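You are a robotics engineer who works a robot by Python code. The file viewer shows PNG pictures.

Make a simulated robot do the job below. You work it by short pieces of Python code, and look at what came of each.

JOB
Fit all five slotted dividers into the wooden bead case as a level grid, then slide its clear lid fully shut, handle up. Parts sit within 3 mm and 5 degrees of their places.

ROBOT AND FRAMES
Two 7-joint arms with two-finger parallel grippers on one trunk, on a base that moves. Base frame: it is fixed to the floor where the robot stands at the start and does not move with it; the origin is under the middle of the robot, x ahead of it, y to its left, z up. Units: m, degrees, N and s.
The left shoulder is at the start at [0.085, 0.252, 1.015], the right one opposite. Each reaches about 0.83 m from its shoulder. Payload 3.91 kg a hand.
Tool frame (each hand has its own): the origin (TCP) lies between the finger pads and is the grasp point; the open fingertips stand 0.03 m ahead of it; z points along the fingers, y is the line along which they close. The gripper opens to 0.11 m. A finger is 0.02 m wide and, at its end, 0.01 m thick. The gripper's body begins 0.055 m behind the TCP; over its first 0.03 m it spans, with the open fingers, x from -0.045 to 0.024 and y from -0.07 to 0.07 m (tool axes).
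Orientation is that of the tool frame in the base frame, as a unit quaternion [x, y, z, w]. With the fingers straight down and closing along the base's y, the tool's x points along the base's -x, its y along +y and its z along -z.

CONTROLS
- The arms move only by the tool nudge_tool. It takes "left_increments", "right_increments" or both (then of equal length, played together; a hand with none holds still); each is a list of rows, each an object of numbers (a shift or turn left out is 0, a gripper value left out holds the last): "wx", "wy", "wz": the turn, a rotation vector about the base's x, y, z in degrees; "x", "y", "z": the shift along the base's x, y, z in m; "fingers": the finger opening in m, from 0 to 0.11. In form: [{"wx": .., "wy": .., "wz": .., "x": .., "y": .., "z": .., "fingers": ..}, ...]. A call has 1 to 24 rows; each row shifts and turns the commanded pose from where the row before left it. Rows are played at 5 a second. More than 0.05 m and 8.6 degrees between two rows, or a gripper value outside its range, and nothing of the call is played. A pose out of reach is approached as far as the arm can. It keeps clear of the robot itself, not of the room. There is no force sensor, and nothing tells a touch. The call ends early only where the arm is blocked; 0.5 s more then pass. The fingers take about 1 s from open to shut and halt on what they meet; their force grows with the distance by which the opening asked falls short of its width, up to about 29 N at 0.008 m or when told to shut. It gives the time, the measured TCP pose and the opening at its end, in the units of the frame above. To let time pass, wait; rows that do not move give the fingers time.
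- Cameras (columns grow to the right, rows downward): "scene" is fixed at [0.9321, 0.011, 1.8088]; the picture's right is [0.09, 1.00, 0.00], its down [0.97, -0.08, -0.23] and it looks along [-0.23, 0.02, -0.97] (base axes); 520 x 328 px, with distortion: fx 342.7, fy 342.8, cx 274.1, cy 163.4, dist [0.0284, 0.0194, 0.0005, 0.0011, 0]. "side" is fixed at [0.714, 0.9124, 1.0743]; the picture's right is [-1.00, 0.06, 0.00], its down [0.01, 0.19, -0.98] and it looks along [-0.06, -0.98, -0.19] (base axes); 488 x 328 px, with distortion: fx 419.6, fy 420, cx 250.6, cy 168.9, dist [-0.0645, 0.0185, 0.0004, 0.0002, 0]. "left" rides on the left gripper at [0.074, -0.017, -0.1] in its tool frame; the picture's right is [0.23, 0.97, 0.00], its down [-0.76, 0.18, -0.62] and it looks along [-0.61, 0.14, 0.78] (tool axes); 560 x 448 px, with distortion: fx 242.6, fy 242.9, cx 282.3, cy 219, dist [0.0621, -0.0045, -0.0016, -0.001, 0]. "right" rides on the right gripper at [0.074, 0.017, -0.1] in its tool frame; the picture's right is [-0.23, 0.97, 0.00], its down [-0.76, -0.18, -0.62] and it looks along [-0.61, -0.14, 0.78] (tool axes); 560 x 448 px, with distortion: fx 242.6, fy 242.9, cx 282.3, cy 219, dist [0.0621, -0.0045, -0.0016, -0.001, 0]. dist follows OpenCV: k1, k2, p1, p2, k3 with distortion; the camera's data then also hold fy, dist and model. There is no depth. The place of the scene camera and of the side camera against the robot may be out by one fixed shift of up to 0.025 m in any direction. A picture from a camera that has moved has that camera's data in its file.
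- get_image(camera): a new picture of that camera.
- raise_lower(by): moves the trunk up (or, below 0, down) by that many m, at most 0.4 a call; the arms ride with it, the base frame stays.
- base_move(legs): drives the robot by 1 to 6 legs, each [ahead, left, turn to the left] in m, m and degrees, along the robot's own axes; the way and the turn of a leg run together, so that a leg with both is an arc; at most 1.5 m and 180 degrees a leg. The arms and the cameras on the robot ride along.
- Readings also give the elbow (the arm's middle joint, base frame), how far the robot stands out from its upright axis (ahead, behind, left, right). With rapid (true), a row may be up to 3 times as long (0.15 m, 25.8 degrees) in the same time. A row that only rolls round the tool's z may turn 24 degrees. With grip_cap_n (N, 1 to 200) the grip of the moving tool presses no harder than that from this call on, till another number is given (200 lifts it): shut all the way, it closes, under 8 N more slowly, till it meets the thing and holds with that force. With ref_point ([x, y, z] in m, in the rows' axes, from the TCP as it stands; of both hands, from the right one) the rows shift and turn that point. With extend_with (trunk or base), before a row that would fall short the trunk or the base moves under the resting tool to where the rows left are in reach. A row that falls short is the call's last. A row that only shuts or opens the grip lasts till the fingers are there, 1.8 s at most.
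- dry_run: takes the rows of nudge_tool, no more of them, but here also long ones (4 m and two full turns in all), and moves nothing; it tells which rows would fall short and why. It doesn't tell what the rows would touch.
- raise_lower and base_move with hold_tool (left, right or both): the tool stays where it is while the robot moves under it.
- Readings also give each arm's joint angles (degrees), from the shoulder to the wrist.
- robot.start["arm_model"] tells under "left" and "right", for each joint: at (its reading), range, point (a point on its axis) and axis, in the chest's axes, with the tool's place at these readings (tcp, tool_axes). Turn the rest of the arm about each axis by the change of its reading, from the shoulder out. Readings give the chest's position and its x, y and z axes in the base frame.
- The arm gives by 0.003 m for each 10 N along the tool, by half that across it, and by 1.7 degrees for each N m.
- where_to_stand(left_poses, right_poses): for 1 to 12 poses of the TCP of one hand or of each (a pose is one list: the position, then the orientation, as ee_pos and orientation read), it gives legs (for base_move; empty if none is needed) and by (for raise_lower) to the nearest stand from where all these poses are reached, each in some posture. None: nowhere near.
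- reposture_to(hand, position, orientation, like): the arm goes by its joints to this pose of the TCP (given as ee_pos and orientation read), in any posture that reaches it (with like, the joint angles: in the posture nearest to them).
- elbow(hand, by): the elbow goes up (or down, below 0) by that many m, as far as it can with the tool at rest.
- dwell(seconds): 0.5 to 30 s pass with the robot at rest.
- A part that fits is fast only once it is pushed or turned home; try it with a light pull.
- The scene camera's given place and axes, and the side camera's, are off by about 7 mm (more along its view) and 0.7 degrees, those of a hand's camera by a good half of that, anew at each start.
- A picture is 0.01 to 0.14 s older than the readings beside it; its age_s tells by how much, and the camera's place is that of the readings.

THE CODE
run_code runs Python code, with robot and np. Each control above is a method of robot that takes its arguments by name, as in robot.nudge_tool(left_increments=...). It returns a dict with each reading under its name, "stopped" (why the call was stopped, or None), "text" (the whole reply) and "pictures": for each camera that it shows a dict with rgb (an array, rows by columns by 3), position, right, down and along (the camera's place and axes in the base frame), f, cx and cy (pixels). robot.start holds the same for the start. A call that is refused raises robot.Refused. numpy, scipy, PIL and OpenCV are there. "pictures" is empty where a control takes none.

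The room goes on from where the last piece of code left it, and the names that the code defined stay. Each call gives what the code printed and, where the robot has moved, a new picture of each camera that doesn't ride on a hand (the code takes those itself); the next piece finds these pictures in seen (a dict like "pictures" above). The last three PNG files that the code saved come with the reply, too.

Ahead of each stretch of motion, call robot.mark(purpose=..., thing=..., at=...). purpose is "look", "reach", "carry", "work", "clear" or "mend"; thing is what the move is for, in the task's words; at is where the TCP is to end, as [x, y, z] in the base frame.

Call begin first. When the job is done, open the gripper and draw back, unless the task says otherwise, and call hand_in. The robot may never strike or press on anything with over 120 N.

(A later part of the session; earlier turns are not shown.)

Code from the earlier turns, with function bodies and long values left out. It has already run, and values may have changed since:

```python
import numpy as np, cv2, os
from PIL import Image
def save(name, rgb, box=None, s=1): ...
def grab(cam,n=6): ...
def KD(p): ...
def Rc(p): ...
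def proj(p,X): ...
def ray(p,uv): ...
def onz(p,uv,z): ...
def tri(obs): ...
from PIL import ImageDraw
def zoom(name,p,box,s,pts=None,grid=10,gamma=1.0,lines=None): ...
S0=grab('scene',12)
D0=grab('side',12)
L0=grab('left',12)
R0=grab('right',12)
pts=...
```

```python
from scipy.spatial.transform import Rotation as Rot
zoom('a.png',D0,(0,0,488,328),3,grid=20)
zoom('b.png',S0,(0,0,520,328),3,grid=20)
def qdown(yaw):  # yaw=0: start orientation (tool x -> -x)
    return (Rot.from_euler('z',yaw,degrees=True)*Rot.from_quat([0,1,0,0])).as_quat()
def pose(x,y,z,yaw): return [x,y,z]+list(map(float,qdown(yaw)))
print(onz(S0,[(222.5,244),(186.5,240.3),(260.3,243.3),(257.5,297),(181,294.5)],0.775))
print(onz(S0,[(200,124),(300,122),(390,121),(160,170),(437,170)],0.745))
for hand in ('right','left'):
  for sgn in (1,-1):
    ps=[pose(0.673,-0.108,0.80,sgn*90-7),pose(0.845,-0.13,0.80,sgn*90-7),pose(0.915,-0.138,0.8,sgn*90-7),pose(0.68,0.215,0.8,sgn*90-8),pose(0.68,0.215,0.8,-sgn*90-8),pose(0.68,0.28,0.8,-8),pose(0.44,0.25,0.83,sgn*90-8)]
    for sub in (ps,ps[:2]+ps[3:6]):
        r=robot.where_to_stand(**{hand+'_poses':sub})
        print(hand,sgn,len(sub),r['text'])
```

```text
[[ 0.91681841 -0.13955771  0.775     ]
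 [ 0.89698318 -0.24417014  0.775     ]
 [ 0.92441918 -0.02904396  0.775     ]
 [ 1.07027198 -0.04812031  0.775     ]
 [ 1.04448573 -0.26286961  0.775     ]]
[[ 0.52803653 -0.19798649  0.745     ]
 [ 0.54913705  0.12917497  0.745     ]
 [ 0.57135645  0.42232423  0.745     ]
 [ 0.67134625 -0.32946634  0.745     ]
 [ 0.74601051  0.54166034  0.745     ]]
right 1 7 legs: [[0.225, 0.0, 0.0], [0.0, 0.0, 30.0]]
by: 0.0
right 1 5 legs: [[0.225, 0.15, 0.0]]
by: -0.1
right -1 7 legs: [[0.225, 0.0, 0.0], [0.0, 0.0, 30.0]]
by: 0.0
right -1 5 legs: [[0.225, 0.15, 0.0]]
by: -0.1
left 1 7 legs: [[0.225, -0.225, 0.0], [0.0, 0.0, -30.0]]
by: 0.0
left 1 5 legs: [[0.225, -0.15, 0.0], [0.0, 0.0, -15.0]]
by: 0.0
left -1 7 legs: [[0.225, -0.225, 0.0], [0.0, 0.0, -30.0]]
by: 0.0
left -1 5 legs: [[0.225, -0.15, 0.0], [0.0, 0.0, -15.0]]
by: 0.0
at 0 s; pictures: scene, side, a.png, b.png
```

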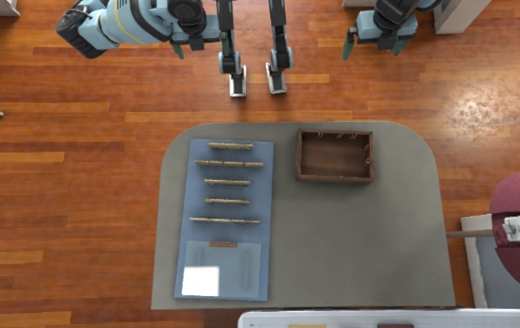

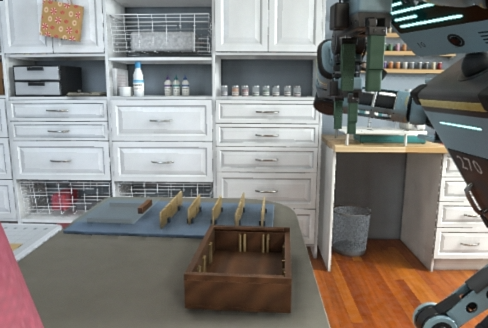

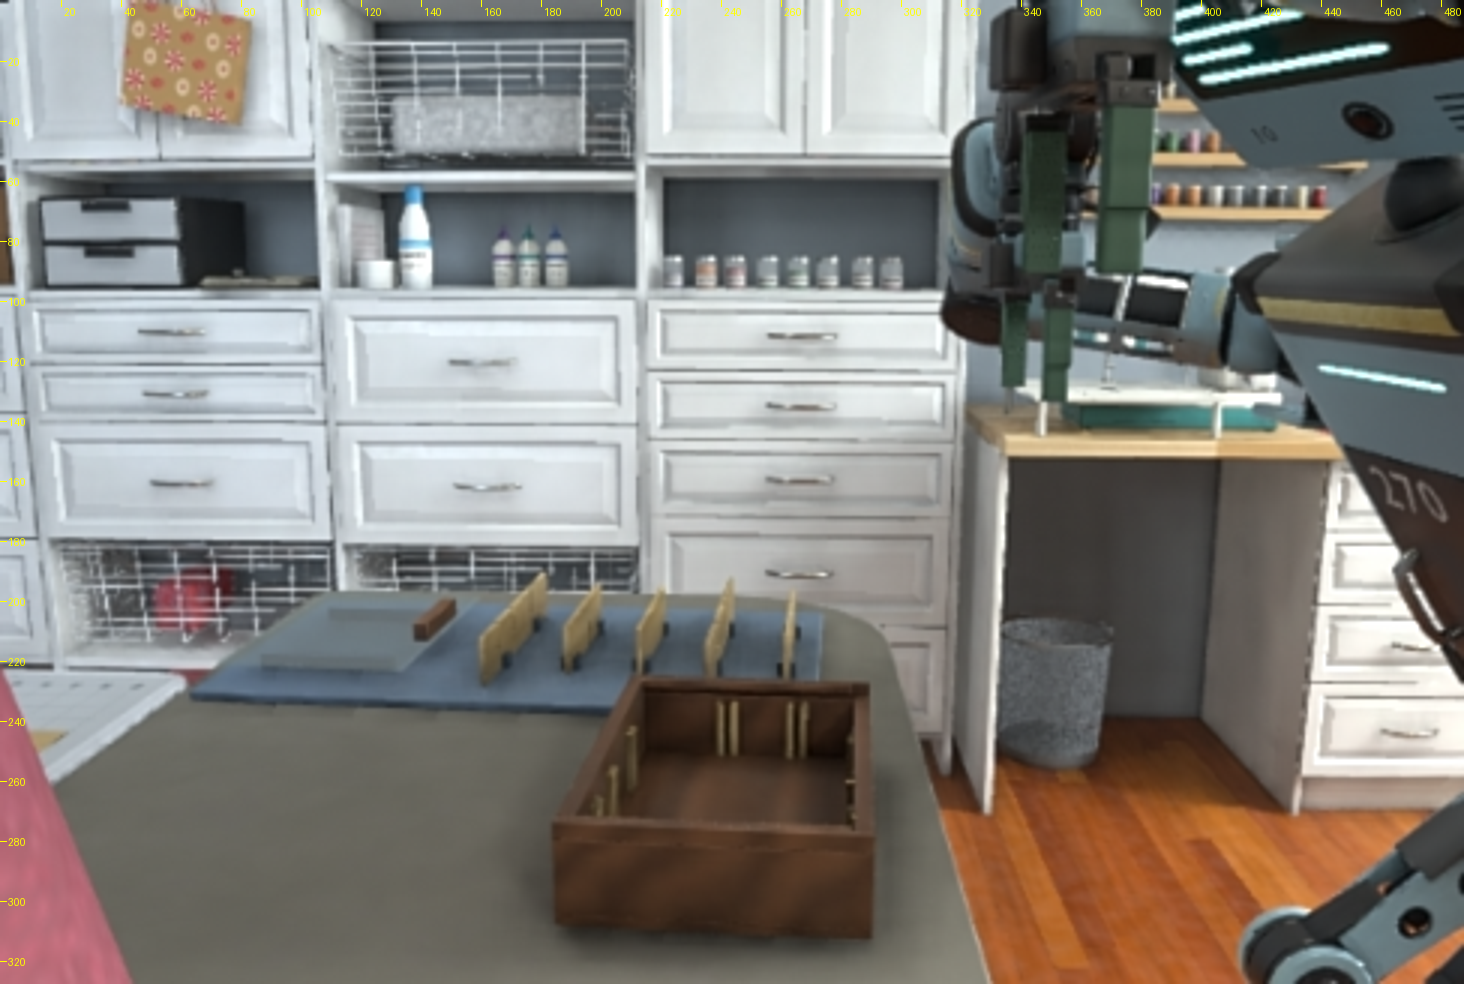

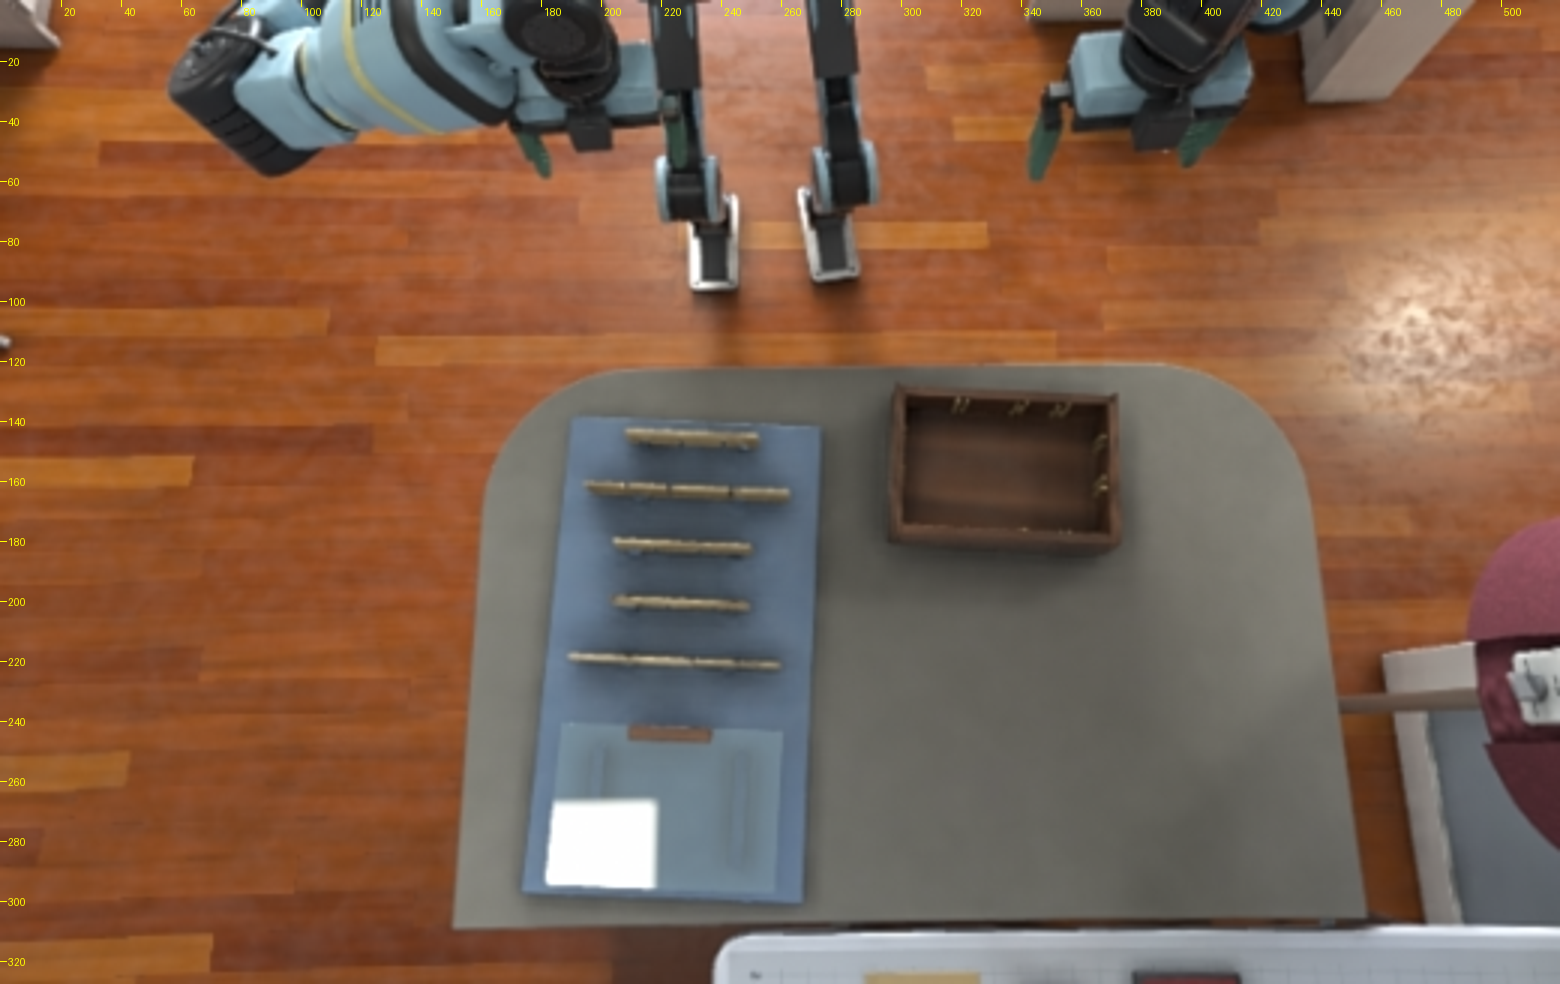

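```python
from scipy.optimize import least_squares
AM=robot.start['arm_model']
def fk(hand,q,allpts=False):
    m=AM[hand]; dq=np.radians(np.array(q)-np.array(m['at']))
    R=np.eye(3); t=np.zeros(3); pts=[]
    for i in range(7):
        a=np.array(m['axis'][i]);a=a/np.linalg.norm(a);p=np.array(m['point'][i])
        pts.append(R@p+t)
        Ri=cv2.Rodrigues(a*dq[i])[0]
        t=R@(p-Ri@p)+t; R=R@Ri
    T=R@np.array(m['tcp'])+t; A=R@np.array(m['tool_axes']).T
    return (T,A,pts) if allpts else (T,A)
C0=np.array(robot.start['chest position']);CA0=np.array(robot.start['chest axes']).T
for h in ('left','right'):
    T,A,p=fk(h,robot.start[h+'_joint angles'],True); print(C0+CA0@T,(CA0@A).round(2),[ (C0+CA0@x).round(3) for x in p])
r=robot.dry_run(right_increments=[dict(x=0.265,y=0.032,z=-0.15,wz=83)]);print(r['text'])
r=robot.dry_run(right_increments=[dict(x=0.265,y=0.032,z=-0.15,wz=-97)]);print(r['text'])
r=robot.dry_run(right_increments=[dict(x=0.45,y=0.0,z=-0.2,wz=83)]);print(r['text'])
r=robot.dry_run(left_increments=[dict(x=0.17,y=-0.05,z=-0.3,wz=83)]);print(r['text'])
```

```text
[0.51117672 0.26971134 1.1009725 ] [[-1. -0. -0.]
 [-0.  1.  0.]
 [ 0.  0. -1.]] [array([0.085, 0.181, 1.015]), array([0.085, 0.251, 1.015]), array([0.148, 0.32 , 1.052]), array([0.311, 0.457, 1.15 ]), array([0.387, 0.412, 1.202]), array([0.511, 0.269, 1.291]), array([0.511, 0.27 , 1.236])]
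[ 0.40905489 -0.14148908  0.99768174] [[-1. -0. -0.]
 [-0.  1. -0.]
 [ 0. -0. -1.]] [array([ 0.085, -0.183,  1.015]), array([ 0.085, -0.253,  1.015]), array([ 0.168, -0.308,  1.021]), array([ 0.376, -0.415,  1.049]), array([ 0.406, -0.33 ,  1.099]), array([ 0.409, -0.141,  1.188]), array([ 0.409, -0.141,  1.133])]
right hand would fall short: row 1 (row 1: joint 7 at its end (1 is at the shoulder); short by 0.113 m and 31.0 degrees; another posture of the arm reaches the last pose; with extend_with the robot looks for a place from which the rows are in reach)
every row is in reach
right hand would fall short: row 1 (row 1: joint 7 at its end (1 is at the shoulder); short by 0.251 m and 43.0 degrees; no clear posture reaches the last pose from here; it does with the base 0.2 m ahead and 0.0 to the left; with extend_with the robot looks for a place from which the rows are in reach)
every row is in reach
at 0 s; pictures: scene, side
```

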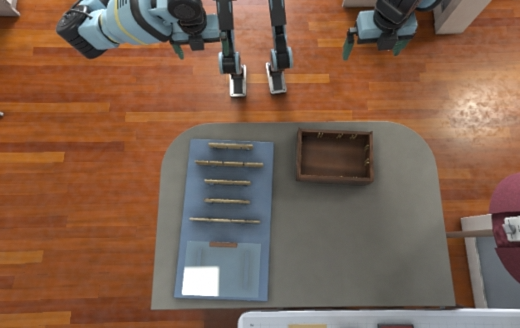

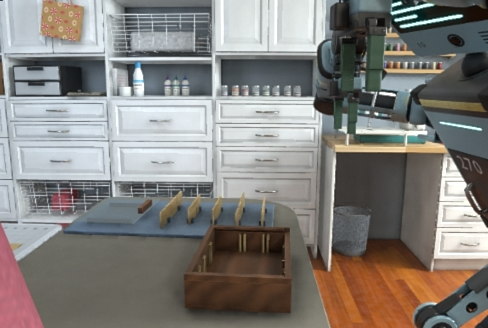

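```python
def Rz(a): return Rot.from_euler('z',a,degrees=True).as_matrix()
Rdown=Rot.from_quat([0,1,0,0]).as_matrix()
def ik(hand,C,CA,pos,Rw,q0,w=0.02):
    rg=np.array(AM[hand]['range']); mid=rg.mean(1); hf=(rg[:,1]-rg[:,0])/2
    def f(q):
        T,A=fk(hand,q)
        e=(C+CA@T-pos)*100; r=cv2.Rodrigues(CA@A@Rw.T)[0].ravel()*30
        return np.r_[e,r,w*((q-mid)/hf)**4*5]
    s=least_squares(f,np.clip(q0,rg[:,0]+.1,rg[:,1]-.1),bounds=(rg[:,0],rg[:,1]),max_nfev=60)
    T,A,p=fk(hand,s.x,True)
    return s.x,np.linalg.norm(s.fun[:3])/100,np.minimum(s.x-rg[:,0],rg[:,1]-s.x),C+CA@p[3]
def stand(bx,by,h,dz=0): return Rz(h)@C0+np.array([bx,by,dz]),Rz(h)@CA0
tests=[('d2',.673,-.108,.8,-97),('d2hi',.673,-.108,.9,-97),('d2pl',.65,.22,.8,-278),('d2plhi',.65,.22,.88,-278),('d5',.845,-.13,.8,-97),('d5pl',.70,.21,.8,-98),('d1',.616,-.1,.8,-97),('s1',.69,.27,.8,-8),('s3',.675,.17,.8,-188),('lid',.915,-.138,.8,-97),('lid0',.44,.25,.83,-98),('lid1',.607,.226,.83,-98)]
import time
for st in [(.225,0,30),(.24,0.05,25),(.25,0.1,15),(.2,0.05,35)]:
    C,CA=stand(*st); print(st); t=time.time()
    q=np.array(robot.start['right_joint angles'])
    for n,x,y,z,yw in tests:
        q0=np.array([110,40,-60,80,-70,90,-110-(yw-st[2])*1.0]);q0[6]=np.clip(q0[6],-170,170)
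        q,e,m,el=ik('right',C,CA,np.array([x,y,z]),Rz(yw)@Rdown,q0)
        print('  ',n,q.round(0),'err',round(e,4),'marg',m.min().round(0),el.round(2))
```

```text
(0.225, 0, 30)
   d2 [114.  81. -84. 144. -95.  88.  10.] err 0.0 marg 0.0 [ 0.66 -0.42  1.  ]
   d2hi [131.  80. -79. 142. -76. 100.  11.] err 0.0 marg 2.0 [ 0.66 -0.41  1.03]
   d2pl [  79.    2.  -40.   92. -145.  115.  172.] err 0.0727 marg 0.0 [ 0.64 -0.04  0.79]
   d2plhi [ 170.   -5. -144.   92.  -24.   53.  172.] err 0.0242 marg 0.0 [ 0.62 -0.01  1.23]
   d5 [115.  75. -83. 108. -93.  89. -20.] err 0.0 marg 26.0 [ 0.68 -0.39  1.  ]
   d5pl [128.  21. -98.  96. -88.  82.  23.] err 0.0 marg 33.0 [ 0.75 -0.09  1.03]
   d1 [ 153.   71. -128.  144.  -90.   77.   16.] err 0.035 marg 0.0 [ 0.69 -0.38  1.06]
   s1 [127.  10. -98.  83. -87.  83. -69.] err 0.0 marg 32.0 [ 0.73 -0.03  1.03]
   s3 [128.  26. -98. 107. -89.  83. 119.] err 0.0 marg 32.0 [ 0.76 -0.13  1.03]
   lid [114.  69. -80.  91. -94.  90. -31.] err 0.0 marg 25.0 [ 0.7  -0.36  0.99]
   lid0 [133.  -7. -94. 108. -84.  83.  62.] err 0.0 marg 16.0 [0.67 0.05 1.06]
   lid1 [132.  13. -97. 104. -84.  83.  38.] err 0.0 marg 32.0 [ 0.73 -0.05  1.05]
(0.24, 0.05, 25)
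   d2 [121.  83. -92. 144. -95.  87.   3.] err 0.0024 marg 0.0 [ 0.62 -0.41  1.01]
   d2hi [129.  82. -76. 143. -75. 100.   4.] err 0.0 marg 1.0 [ 0.63 -0.41  1.03]
   d2pl [  76.    5.  -43.  101. -141.  115.  172.] err 0.0757 marg 0.0 [ 0.64 -0.05  0.78]
   d2plhi [ 170.   -2. -139.   98.  -28.   52.  172.] err 0.0302 marg 0.0 [ 0.64 -0.01  1.23]
   d5 [115.  75. -83. 109. -93.  89. -24.] err 0.0 marg 26.0 [ 0.66 -0.38  1.  ]
   d5pl [128.  21. -98. 102. -89.  83.  24.] err 0.0 marg 32.0 [ 0.75 -0.09  1.03]
   d1 [ 155.   76. -130.  144.  -90.   79.    7.] err 0.0412 marg 0.0 [ 0.65 -0.39  1.05]
   s1 [127.  11. -97.  91. -88.  84. -67.] err 0.0 marg 31.0 [ 0.74 -0.03  1.02]
   s3 [127.  27. -97. 113. -91.  84. 119.] err 0.0 marg 31.0 [ 0.76 -0.13  1.02]
   lid [114.  68. -80.  91. -94.  90. -35.] err 0.0 marg 25.0 [ 0.69 -0.35  0.99]
   lid0 [133.  -8. -94. 115. -85.  83.  66.] err 0.0 marg 15.0 [0.68 0.06 1.06]
   lid1 [132.  14. -97. 111. -85.  83.  40.] err 0.0 marg 32.0 [ 0.74 -0.05  1.06]
(0.25, 0.1, 15)
   d2 [117.  77. -88. 140. -95.  88.  -5.] err 0.0 marg 4.0 [ 0.58 -0.4   1.  ]
   d2hi [134.  76. -83. 138. -77.  99.  -5.] err 0.0 marg 6.0 [ 0.58 -0.4   1.04]
   d2pl [  81.    4.  -51.  101. -134.  115.  172.] err 0.0676 marg 0.0 [ 0.64 -0.06  0.8 ]
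   d2plhi [ 170.   -3. -133.  100.  -33.   52.  172.] err 0.0236 marg 0.0 [ 0.63 -0.02  1.24]
   d5 [117.  65. -84. 102. -94.  90. -30.] err 0.0 marg 25.0 [ 0.64 -0.36  0.99]
   d5pl [129.  15. -98. 102. -88.  82.  19.] err 0.0 marg 33.0 [ 0.73 -0.09  1.03]
   d1 [ 148.   73. -122.  144.  -91.   80.    1.] err 0.0251 marg 0.0 [ 0.59 -0.39  1.05]
   s1 [128.   5. -98.  92. -87.  82. -71.] err 0.0 marg 28.0 [ 0.72 -0.03  1.03]
   s3 [129.  22. -99. 113. -89.  82. 114.] err 0.0 marg 31.0 [ 0.73 -0.13  1.03]
   lid [118.  56. -84.  83. -94.  90. -41.] err 0.0 marg 25.0 [ 0.67 -0.32  0.99]
   lid0 [133. -12. -93. 120. -85.  82.  64.] err 0.0 marg 11.0 [0.68 0.06 1.06]
   lid1 [133.   9. -96. 112. -85.  83.  36.] err 0.0 marg 32.0 [ 0.72 -0.06  1.06]
(0.2, 0.05, 35)
   d2 [ 55. 111. -37. 143. -90.  65.  -5.] err 0.0 marg 1.0 [ 0.59 -0.38  1.12]
   d2hi [ 74. 111. -30. 141. -72.  84. -10.] err 0.0 marg 3.0 [ 0.56 -0.39  1.11]
   d2pl [  73.   20.  -34.  108. -135.  115.  172.] err 0.0742 marg 0.0 [ 0.65 -0.06  0.78]
   d2plhi [ 170.   10. -147.  101.  -33.   52.  172.] err 0.0376 marg 0.0 [ 0.65 -0.    1.23]
   d5 [106.  88. -75. 106. -92.  86. -30.] err 0.0 marg 29.0 [ 0.64 -0.36  1.01]
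   d5pl [127.  38. -97. 107. -90.  84.  23.] err 0.0 marg 31.0 [ 0.75 -0.09  1.02]
   d1 [ 149.  100. -119.  144.  -93.   91.   -3.] err 0.0378 marg 0.0 [ 0.58 -0.39  0.99]
   s1 [ 113.   27.  -79.   97. -100.   97.  -68.] err 0.0 marg 18.0 [ 0.74 -0.03  0.96]
   s3 [127.  44. -97. 118. -91.  84. 117.] err 0.0 marg 26.0 [ 0.75 -0.13  1.02]
   lid [114.  80. -82.  88. -92.  88. -40.] err 0.0 marg 27.0 [ 0.67 -0.32  1.  ]
   lid0 [133.   7. -95. 123. -85.  82.  69.] err 0.0 marg 21.0 [0.69 0.07 1.06]
   lid1 [132.  30. -97. 117. -86.  84.  40.] err 0.0 marg 27.0 [ 0.74 -0.05  1.05]
at 0 s; pictures: none, as the robot has not moved
```

```python
tests=[('d2',.673,-.108,.8,-97),('d2f',.673,-.108,.8,83),('d2pl',.65,.22,.8,82),('d2plfar',.70,.21,.8,82),('d2plhi',.65,.22,.88,82),('d5',.845,-.13,.8,-97),('d5f',.845,-.13,.8,83),('d5pl',.70,.21,.8,-98),('d1',.616,-.1,.8,-97),('s1',.69,.27,.8,-8),('s3',.675,.17,.8,-188),('lid',.915,-.138,.8,-97),('lid0',.44,.25,.83,-98),('lid1',.607,.226,.83,-98)]
for st in [(.15,0,30),(.16,0.06,28),(.14,0.06,35),(.19,0.08,20)]:
    C,CA=stand(*st); print(st,(C+CA@np.array([.02,-.252,0])).round(3))
    for n,x,y,z,yw in tests:
        q0=np.array([110,40,-60,80,-70,90,-110-(yw-st[2])*1.0]);q0[6]=np.clip(q0[6],-170,170)
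        q,e,m,el=ik('right',C,CA,np.array([x,y,z]),Rz(yw)@Rdown,q0)
        print('  ',n,q.round(0),'err',round(e,4),'marg',m.min().round(0),el.round(2))
```

```text
(0.15, 0, 30) [ 0.35  -0.176  1.015]
   d2 [106.  78. -75. 129. -95.  90.  -3.] err 0.0 marg 15.0 [ 0.59 -0.41  0.99]
   d2f [ 169.   67. -147.  133.  -91.   70. -172.] err 0.0186 marg 0.0 [ 0.61 -0.38  1.1 ]
   d2pl [ 127.   19.  -97.   89.  -88.   84. -162.] err 0.0 marg 10.0 [ 0.67 -0.09  1.02]
   d2plfar [ 126.   21.  -96.   82.  -88.   84. -171.] err 0.0 marg 1.0 [ 0.67 -0.1   1.02]
   d2plhi [ 134.   20.  -93.   89.  -82.   90. -163.] err 0.0 marg 9.0 [ 0.67 -0.09  1.06]
   d5 [115.  67. -81.  89. -94.  90. -31.] err 0.0 marg 25.0 [ 0.63 -0.35  0.99]
   d5f [ 161.   58. -147.  111.  -97.   61. -172.] err 0.0684 marg 0.0 [ 0.63 -0.33  1.11]
   d5pl [127.  21. -98.  82. -87.  83.   9.] err 0.0 marg 32.0 [ 0.67 -0.1   1.02]
   d1 [116.  79. -86. 140. -95.  88.   8.] err 0.0 marg 4.0 [ 0.59 -0.41  1.  ]
   s1 [127.  10. -98.  69. -86.  84. -83.] err 0.0 marg 31.0 [ 0.65 -0.03  1.02]
   s3 [114.  28. -80.  95. -99.  96. 104.] err 0.0 marg 19.0 [ 0.68 -0.14  0.96]
   lid [122.  58. -89.  67. -91.  87. -44.] err 0.0 marg 28.0 [ 0.66 -0.31  1.  ]
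   lid0 [132.   2. -96. 106. -84.  83.  51.] err 0.0 marg 25.0 [0.63 0.01 1.06]
   lid1 [132.  17. -98.  95. -84.  84.  25.] err 0.0 marg 31.0 [ 0.67 -0.08  1.05]
(0.16, 0.06, 28) [ 0.354 -0.123  1.015]
   d2 [ 95.  86. -64. 131. -94.  88. -11.] err 0.0 marg 13.0 [ 0.55 -0.39  1.  ]
   d2f [ 170.   75. -147.  137.  -96.   76. -172.] err 0.0353 marg 0.0 [ 0.58 -0.36  1.07]
   d2pl [ 128.   26.  -98.  101.  -89.   83. -160.] err 0.0 marg 12.0 [ 0.69 -0.08  1.03]
   d2plfar [ 127.   29.  -97.   94.  -89.   84. -169.] err 0.0 marg 3.0 [ 0.69 -0.1   1.02]
   d2plhi [ 134.   27.  -93.  100.  -81.   90. -160.] err 0.0 marg 12.0 [ 0.68 -0.09  1.06]
   d5 [113.  72. -79.  91. -94.  90. -36.] err 0.0 marg 25.0 [ 0.61 -0.33  0.99]
   d5f [ 162.   63. -147.  114. -101.   64. -172.] err 0.0796 marg 0.0 [ 0.62 -0.31  1.1 ]
   d5pl [114.  28. -79.  94. -99.  96.  10.] err 0.0 marg 19.0 [ 0.68 -0.1   0.96]
   d1 [ 96.  89. -66. 142. -95.  87.  -1.] err 0.0 marg 2.0 [ 0.54 -0.4   1.01]
   s1 [126.  18. -96.  83. -88.  84. -79.] err 0.0 marg 31.0 [ 0.68 -0.04  1.02]
   s3 [113.  35. -79. 106. -99.  97. 105.] err 0.0 marg 18.0 [ 0.68 -0.14  0.96]
   lid [118.  62. -84.  69. -93.  89. -49.] err 0.0 marg 26.0 [ 0.64 -0.29  1.  ]
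   lid0 [133.   6. -95. 118. -85.  82.  57.] err 0.0 marg 26.0 [0.65 0.03 1.06]
   lid1 [130.  24. -95. 107. -86.  86.  28.] err 0.0 marg 29.0 [ 0.68 -0.07  1.04]
(0.14, 0.06, 35) [ 0.355 -0.098  1.015]
   d2 [ 99.  99. -72. 131. -92.  82. -15.] err 0.0 marg 13.0 [ 0.53 -0.38  1.03]
   d2f [  13.  147.  -26.  139.  -95.   17. -172.] err 0.0289 marg 0.0 [ 0.57 -0.18  1.26]
   d2pl [ 127.   38.  -97.  106.  -90.   84. -159.] err 0.0 marg 13.0 [ 0.69 -0.08  1.02]
   d2plfar [ 127.   40.  -97.   99.  -89.   84. -168.] err 0.0 marg 4.0 [ 0.69 -0.1   1.02]
   d2plhi [ 134.   38.  -93.  105.  -82.   91. -160.] err 0.0 marg 12.0 [ 0.69 -0.09  1.06]
   d5 [109.  82. -77.  91. -92.  88. -39.] err 0.0 marg 27.0 [ 0.6  -0.32  1.  ]
   d5f [ 164.   74. -147.  114. -104.   72. -172.] err 0.0915 marg 0.0 [ 0.62 -0.3   1.06]
   d5pl [114.  40. -79.  99. -98.  95.  11.] err 0.0 marg 20.0 [ 0.69 -0.1   0.97]
   d1 [ 56. 111. -38. 143. -90.  65.  -6.] err 0.0 marg 1.0 [ 0.53 -0.37  1.12]
   s1 [127.  30. -98.  89. -88.  84. -78.] err 0.0 marg 31.0 [ 0.68 -0.04  1.02]
   s3 [127.  47. -97. 110. -91.  85. 106.] err 0.0 marg 30.0 [ 0.69 -0.14  1.02]
   lid [116.  72. -82.  69. -92.  89. -51.] err 0.0 marg 26.0 [ 0.64 -0.27  1.  ]
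   lid0 [133.  16. -96. 123. -86.  83.  59.] err 0.0 marg 21.0 [0.66 0.04 1.06]
   lid1 [131.  35. -97. 111. -86.  85.  29.] err 0.0 marg 30.0 [ 0.69 -0.07  1.04]
(0.19, 0.08, 20) [ 0.357 -0.128  1.015]
   d2 [114.  78. -83. 132. -94.  89.  -9.] err 0.0 marg 12.0 [ 0.56 -0.39  1.  ]
   d2f [ 168.   63. -147.  137.  -95.   68. -172.] err 0.0302 marg 0.0 [ 0.59 -0.35  1.11]
   d2pl [ 128.   17.  -98.  100.  -88.   83. -159.] err 0.0 marg 13.0 [ 0.69 -0.08  1.03]
   d2plfar [ 127.   20.  -97.   93.  -88.   83. -168.] err 0.0 marg 4.0 [ 0.69 -0.1   1.02]
   d2plhi [ 134.   18.  -92.  100.  -81.   90. -160.] err 0.0 marg 12.0 [ 0.68 -0.09  1.07]
   d5 [116.  64. -82.  92. -94.  90. -35.] err 0.0 marg 25.0 [ 0.62 -0.34  0.99]
   d5f [ 160.   53. -147.  115. -100.   58. -172.] err 0.0743 marg 0.0 [ 0.62 -0.3   1.12]
   d5pl [127.  20. -97.  93. -88.  84.  12.] err 0.0 marg 31.0 [ 0.69 -0.1   1.02]
   d1 [115.  80. -85. 143. -95.  88.   0.] err 0.0 marg 1.0 [ 0.55 -0.4   1.  ]
   s1 [128.   9. -98.  83. -86.  83. -79.] err 0.0 marg 32.0 [ 0.68 -0.04  1.03]
   s3 [126.  27. -96. 105. -90.  85. 107.] err 0.0 marg 30.0 [ 0.69 -0.14  1.02]
   lid [119.  54. -84.  70. -94.  90. -48.] err 0.0 marg 25.0 [ 0.65 -0.29  0.99]
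   lid0 [127.  -2. -91. 117. -88.  88.  57.] err 0.0 marg 21.0 [0.65 0.03 1.03]
   lid1 [131.  15. -96. 106. -85.  84.  28.] err 0.0 marg 31.0 [ 0.68 -0.07  1.05]
at 0 s; pictures: none, as the robot has not moved
```

```python
ST0=robot.start
robot.mark(purpose='reach',thing='long slotted divider',at=[0.56,0.10,1.0])
r=robot.base_move(legs=[[0.143,0.0,30]])
print(r['text'])
last=r
S1=grab('scene',6);D1=grab('side',6);L1=grab('left',10);R1=grab('right',10)
save('a.png',np.hstack([L1['rgb'],R1['rgb']]),None,1.6)
```

```text
clock: 2.0
left_ee_pos: [0.4428, 0.526, 1.1021]
left_orientation: [-0.26, 0.966, 0.0, 0.0]
left_grip_width: 0.1103
left_joint angles: [155.4, 43.2, -86.3, 86.4, -67.7, 115.2, -131.0]
left_elbow: [0.1755, 0.5883, 1.1508]
right_ee_pos: [0.5612, 0.1189, 0.9976]
right_orientation: [-0.259, 0.966, 0.0, 0.0]
right_grip_width: 0.1102
right_joint angles: [128.7, 33.6, -61.5, 117.6, -71.7, 115.2, -91.1]
right_elbow: [0.6701, -0.1346, 1.0513]
trunk travel left (down, up): [-0.275, 0.239]
robot x, y, heading: [0.1368, 0.0402, 30.3]
stands out: [0.563, 0.319, 0.528, 0.489]
chest position: [0.195, 0.0707, 1.0269]
chest axes: [[0.71, 0.4108, -0.5719], [-0.5008, 0.8655, 0.0], [0.495, 0.2864, 0.8203]]
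at 2 s; pictures: scene, side, a.png
```

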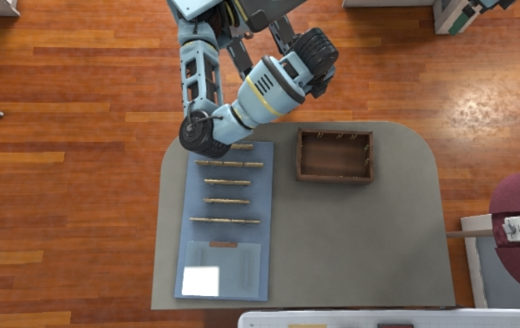

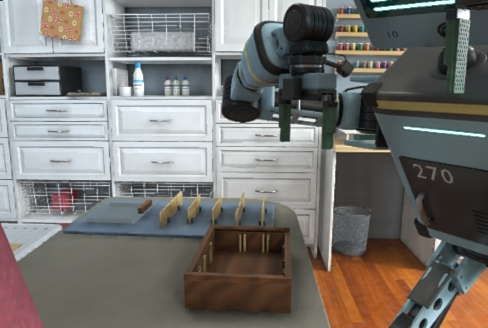

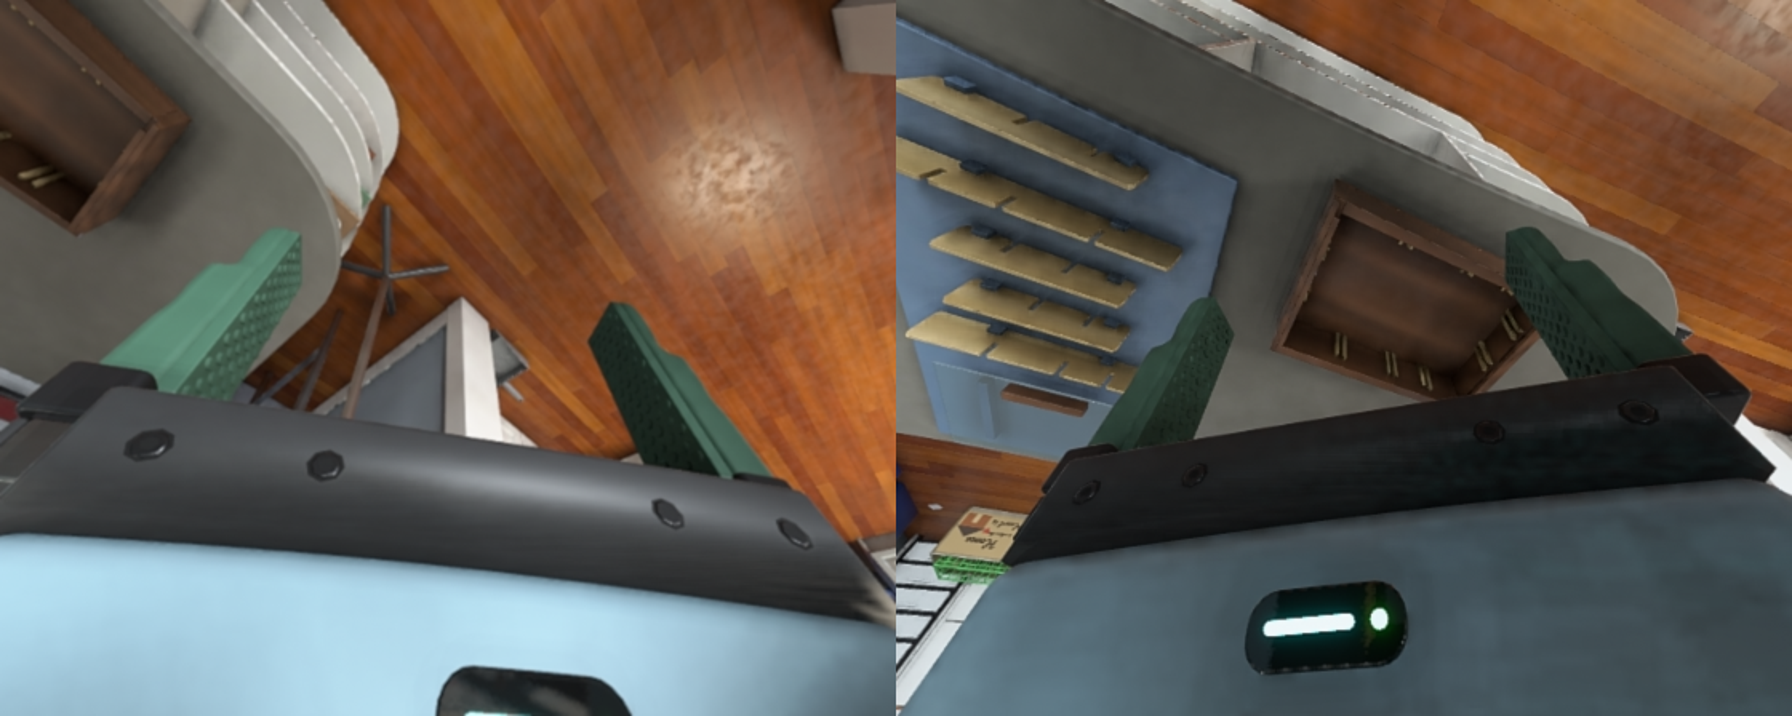

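```python
R1=grab('right',24);L1=grab('left',16)
zoom('a.png',R1,(225,105,410,255),8,gamma=0.6)
zoom('b.png',R1,(0,35,220,275),6,gamma=0.85)
zoom('c.png',L1,(0,0,130,155),7,gamma=0.6)
```

```text
at 2 s; pictures: a.png, b.png, c.png
```

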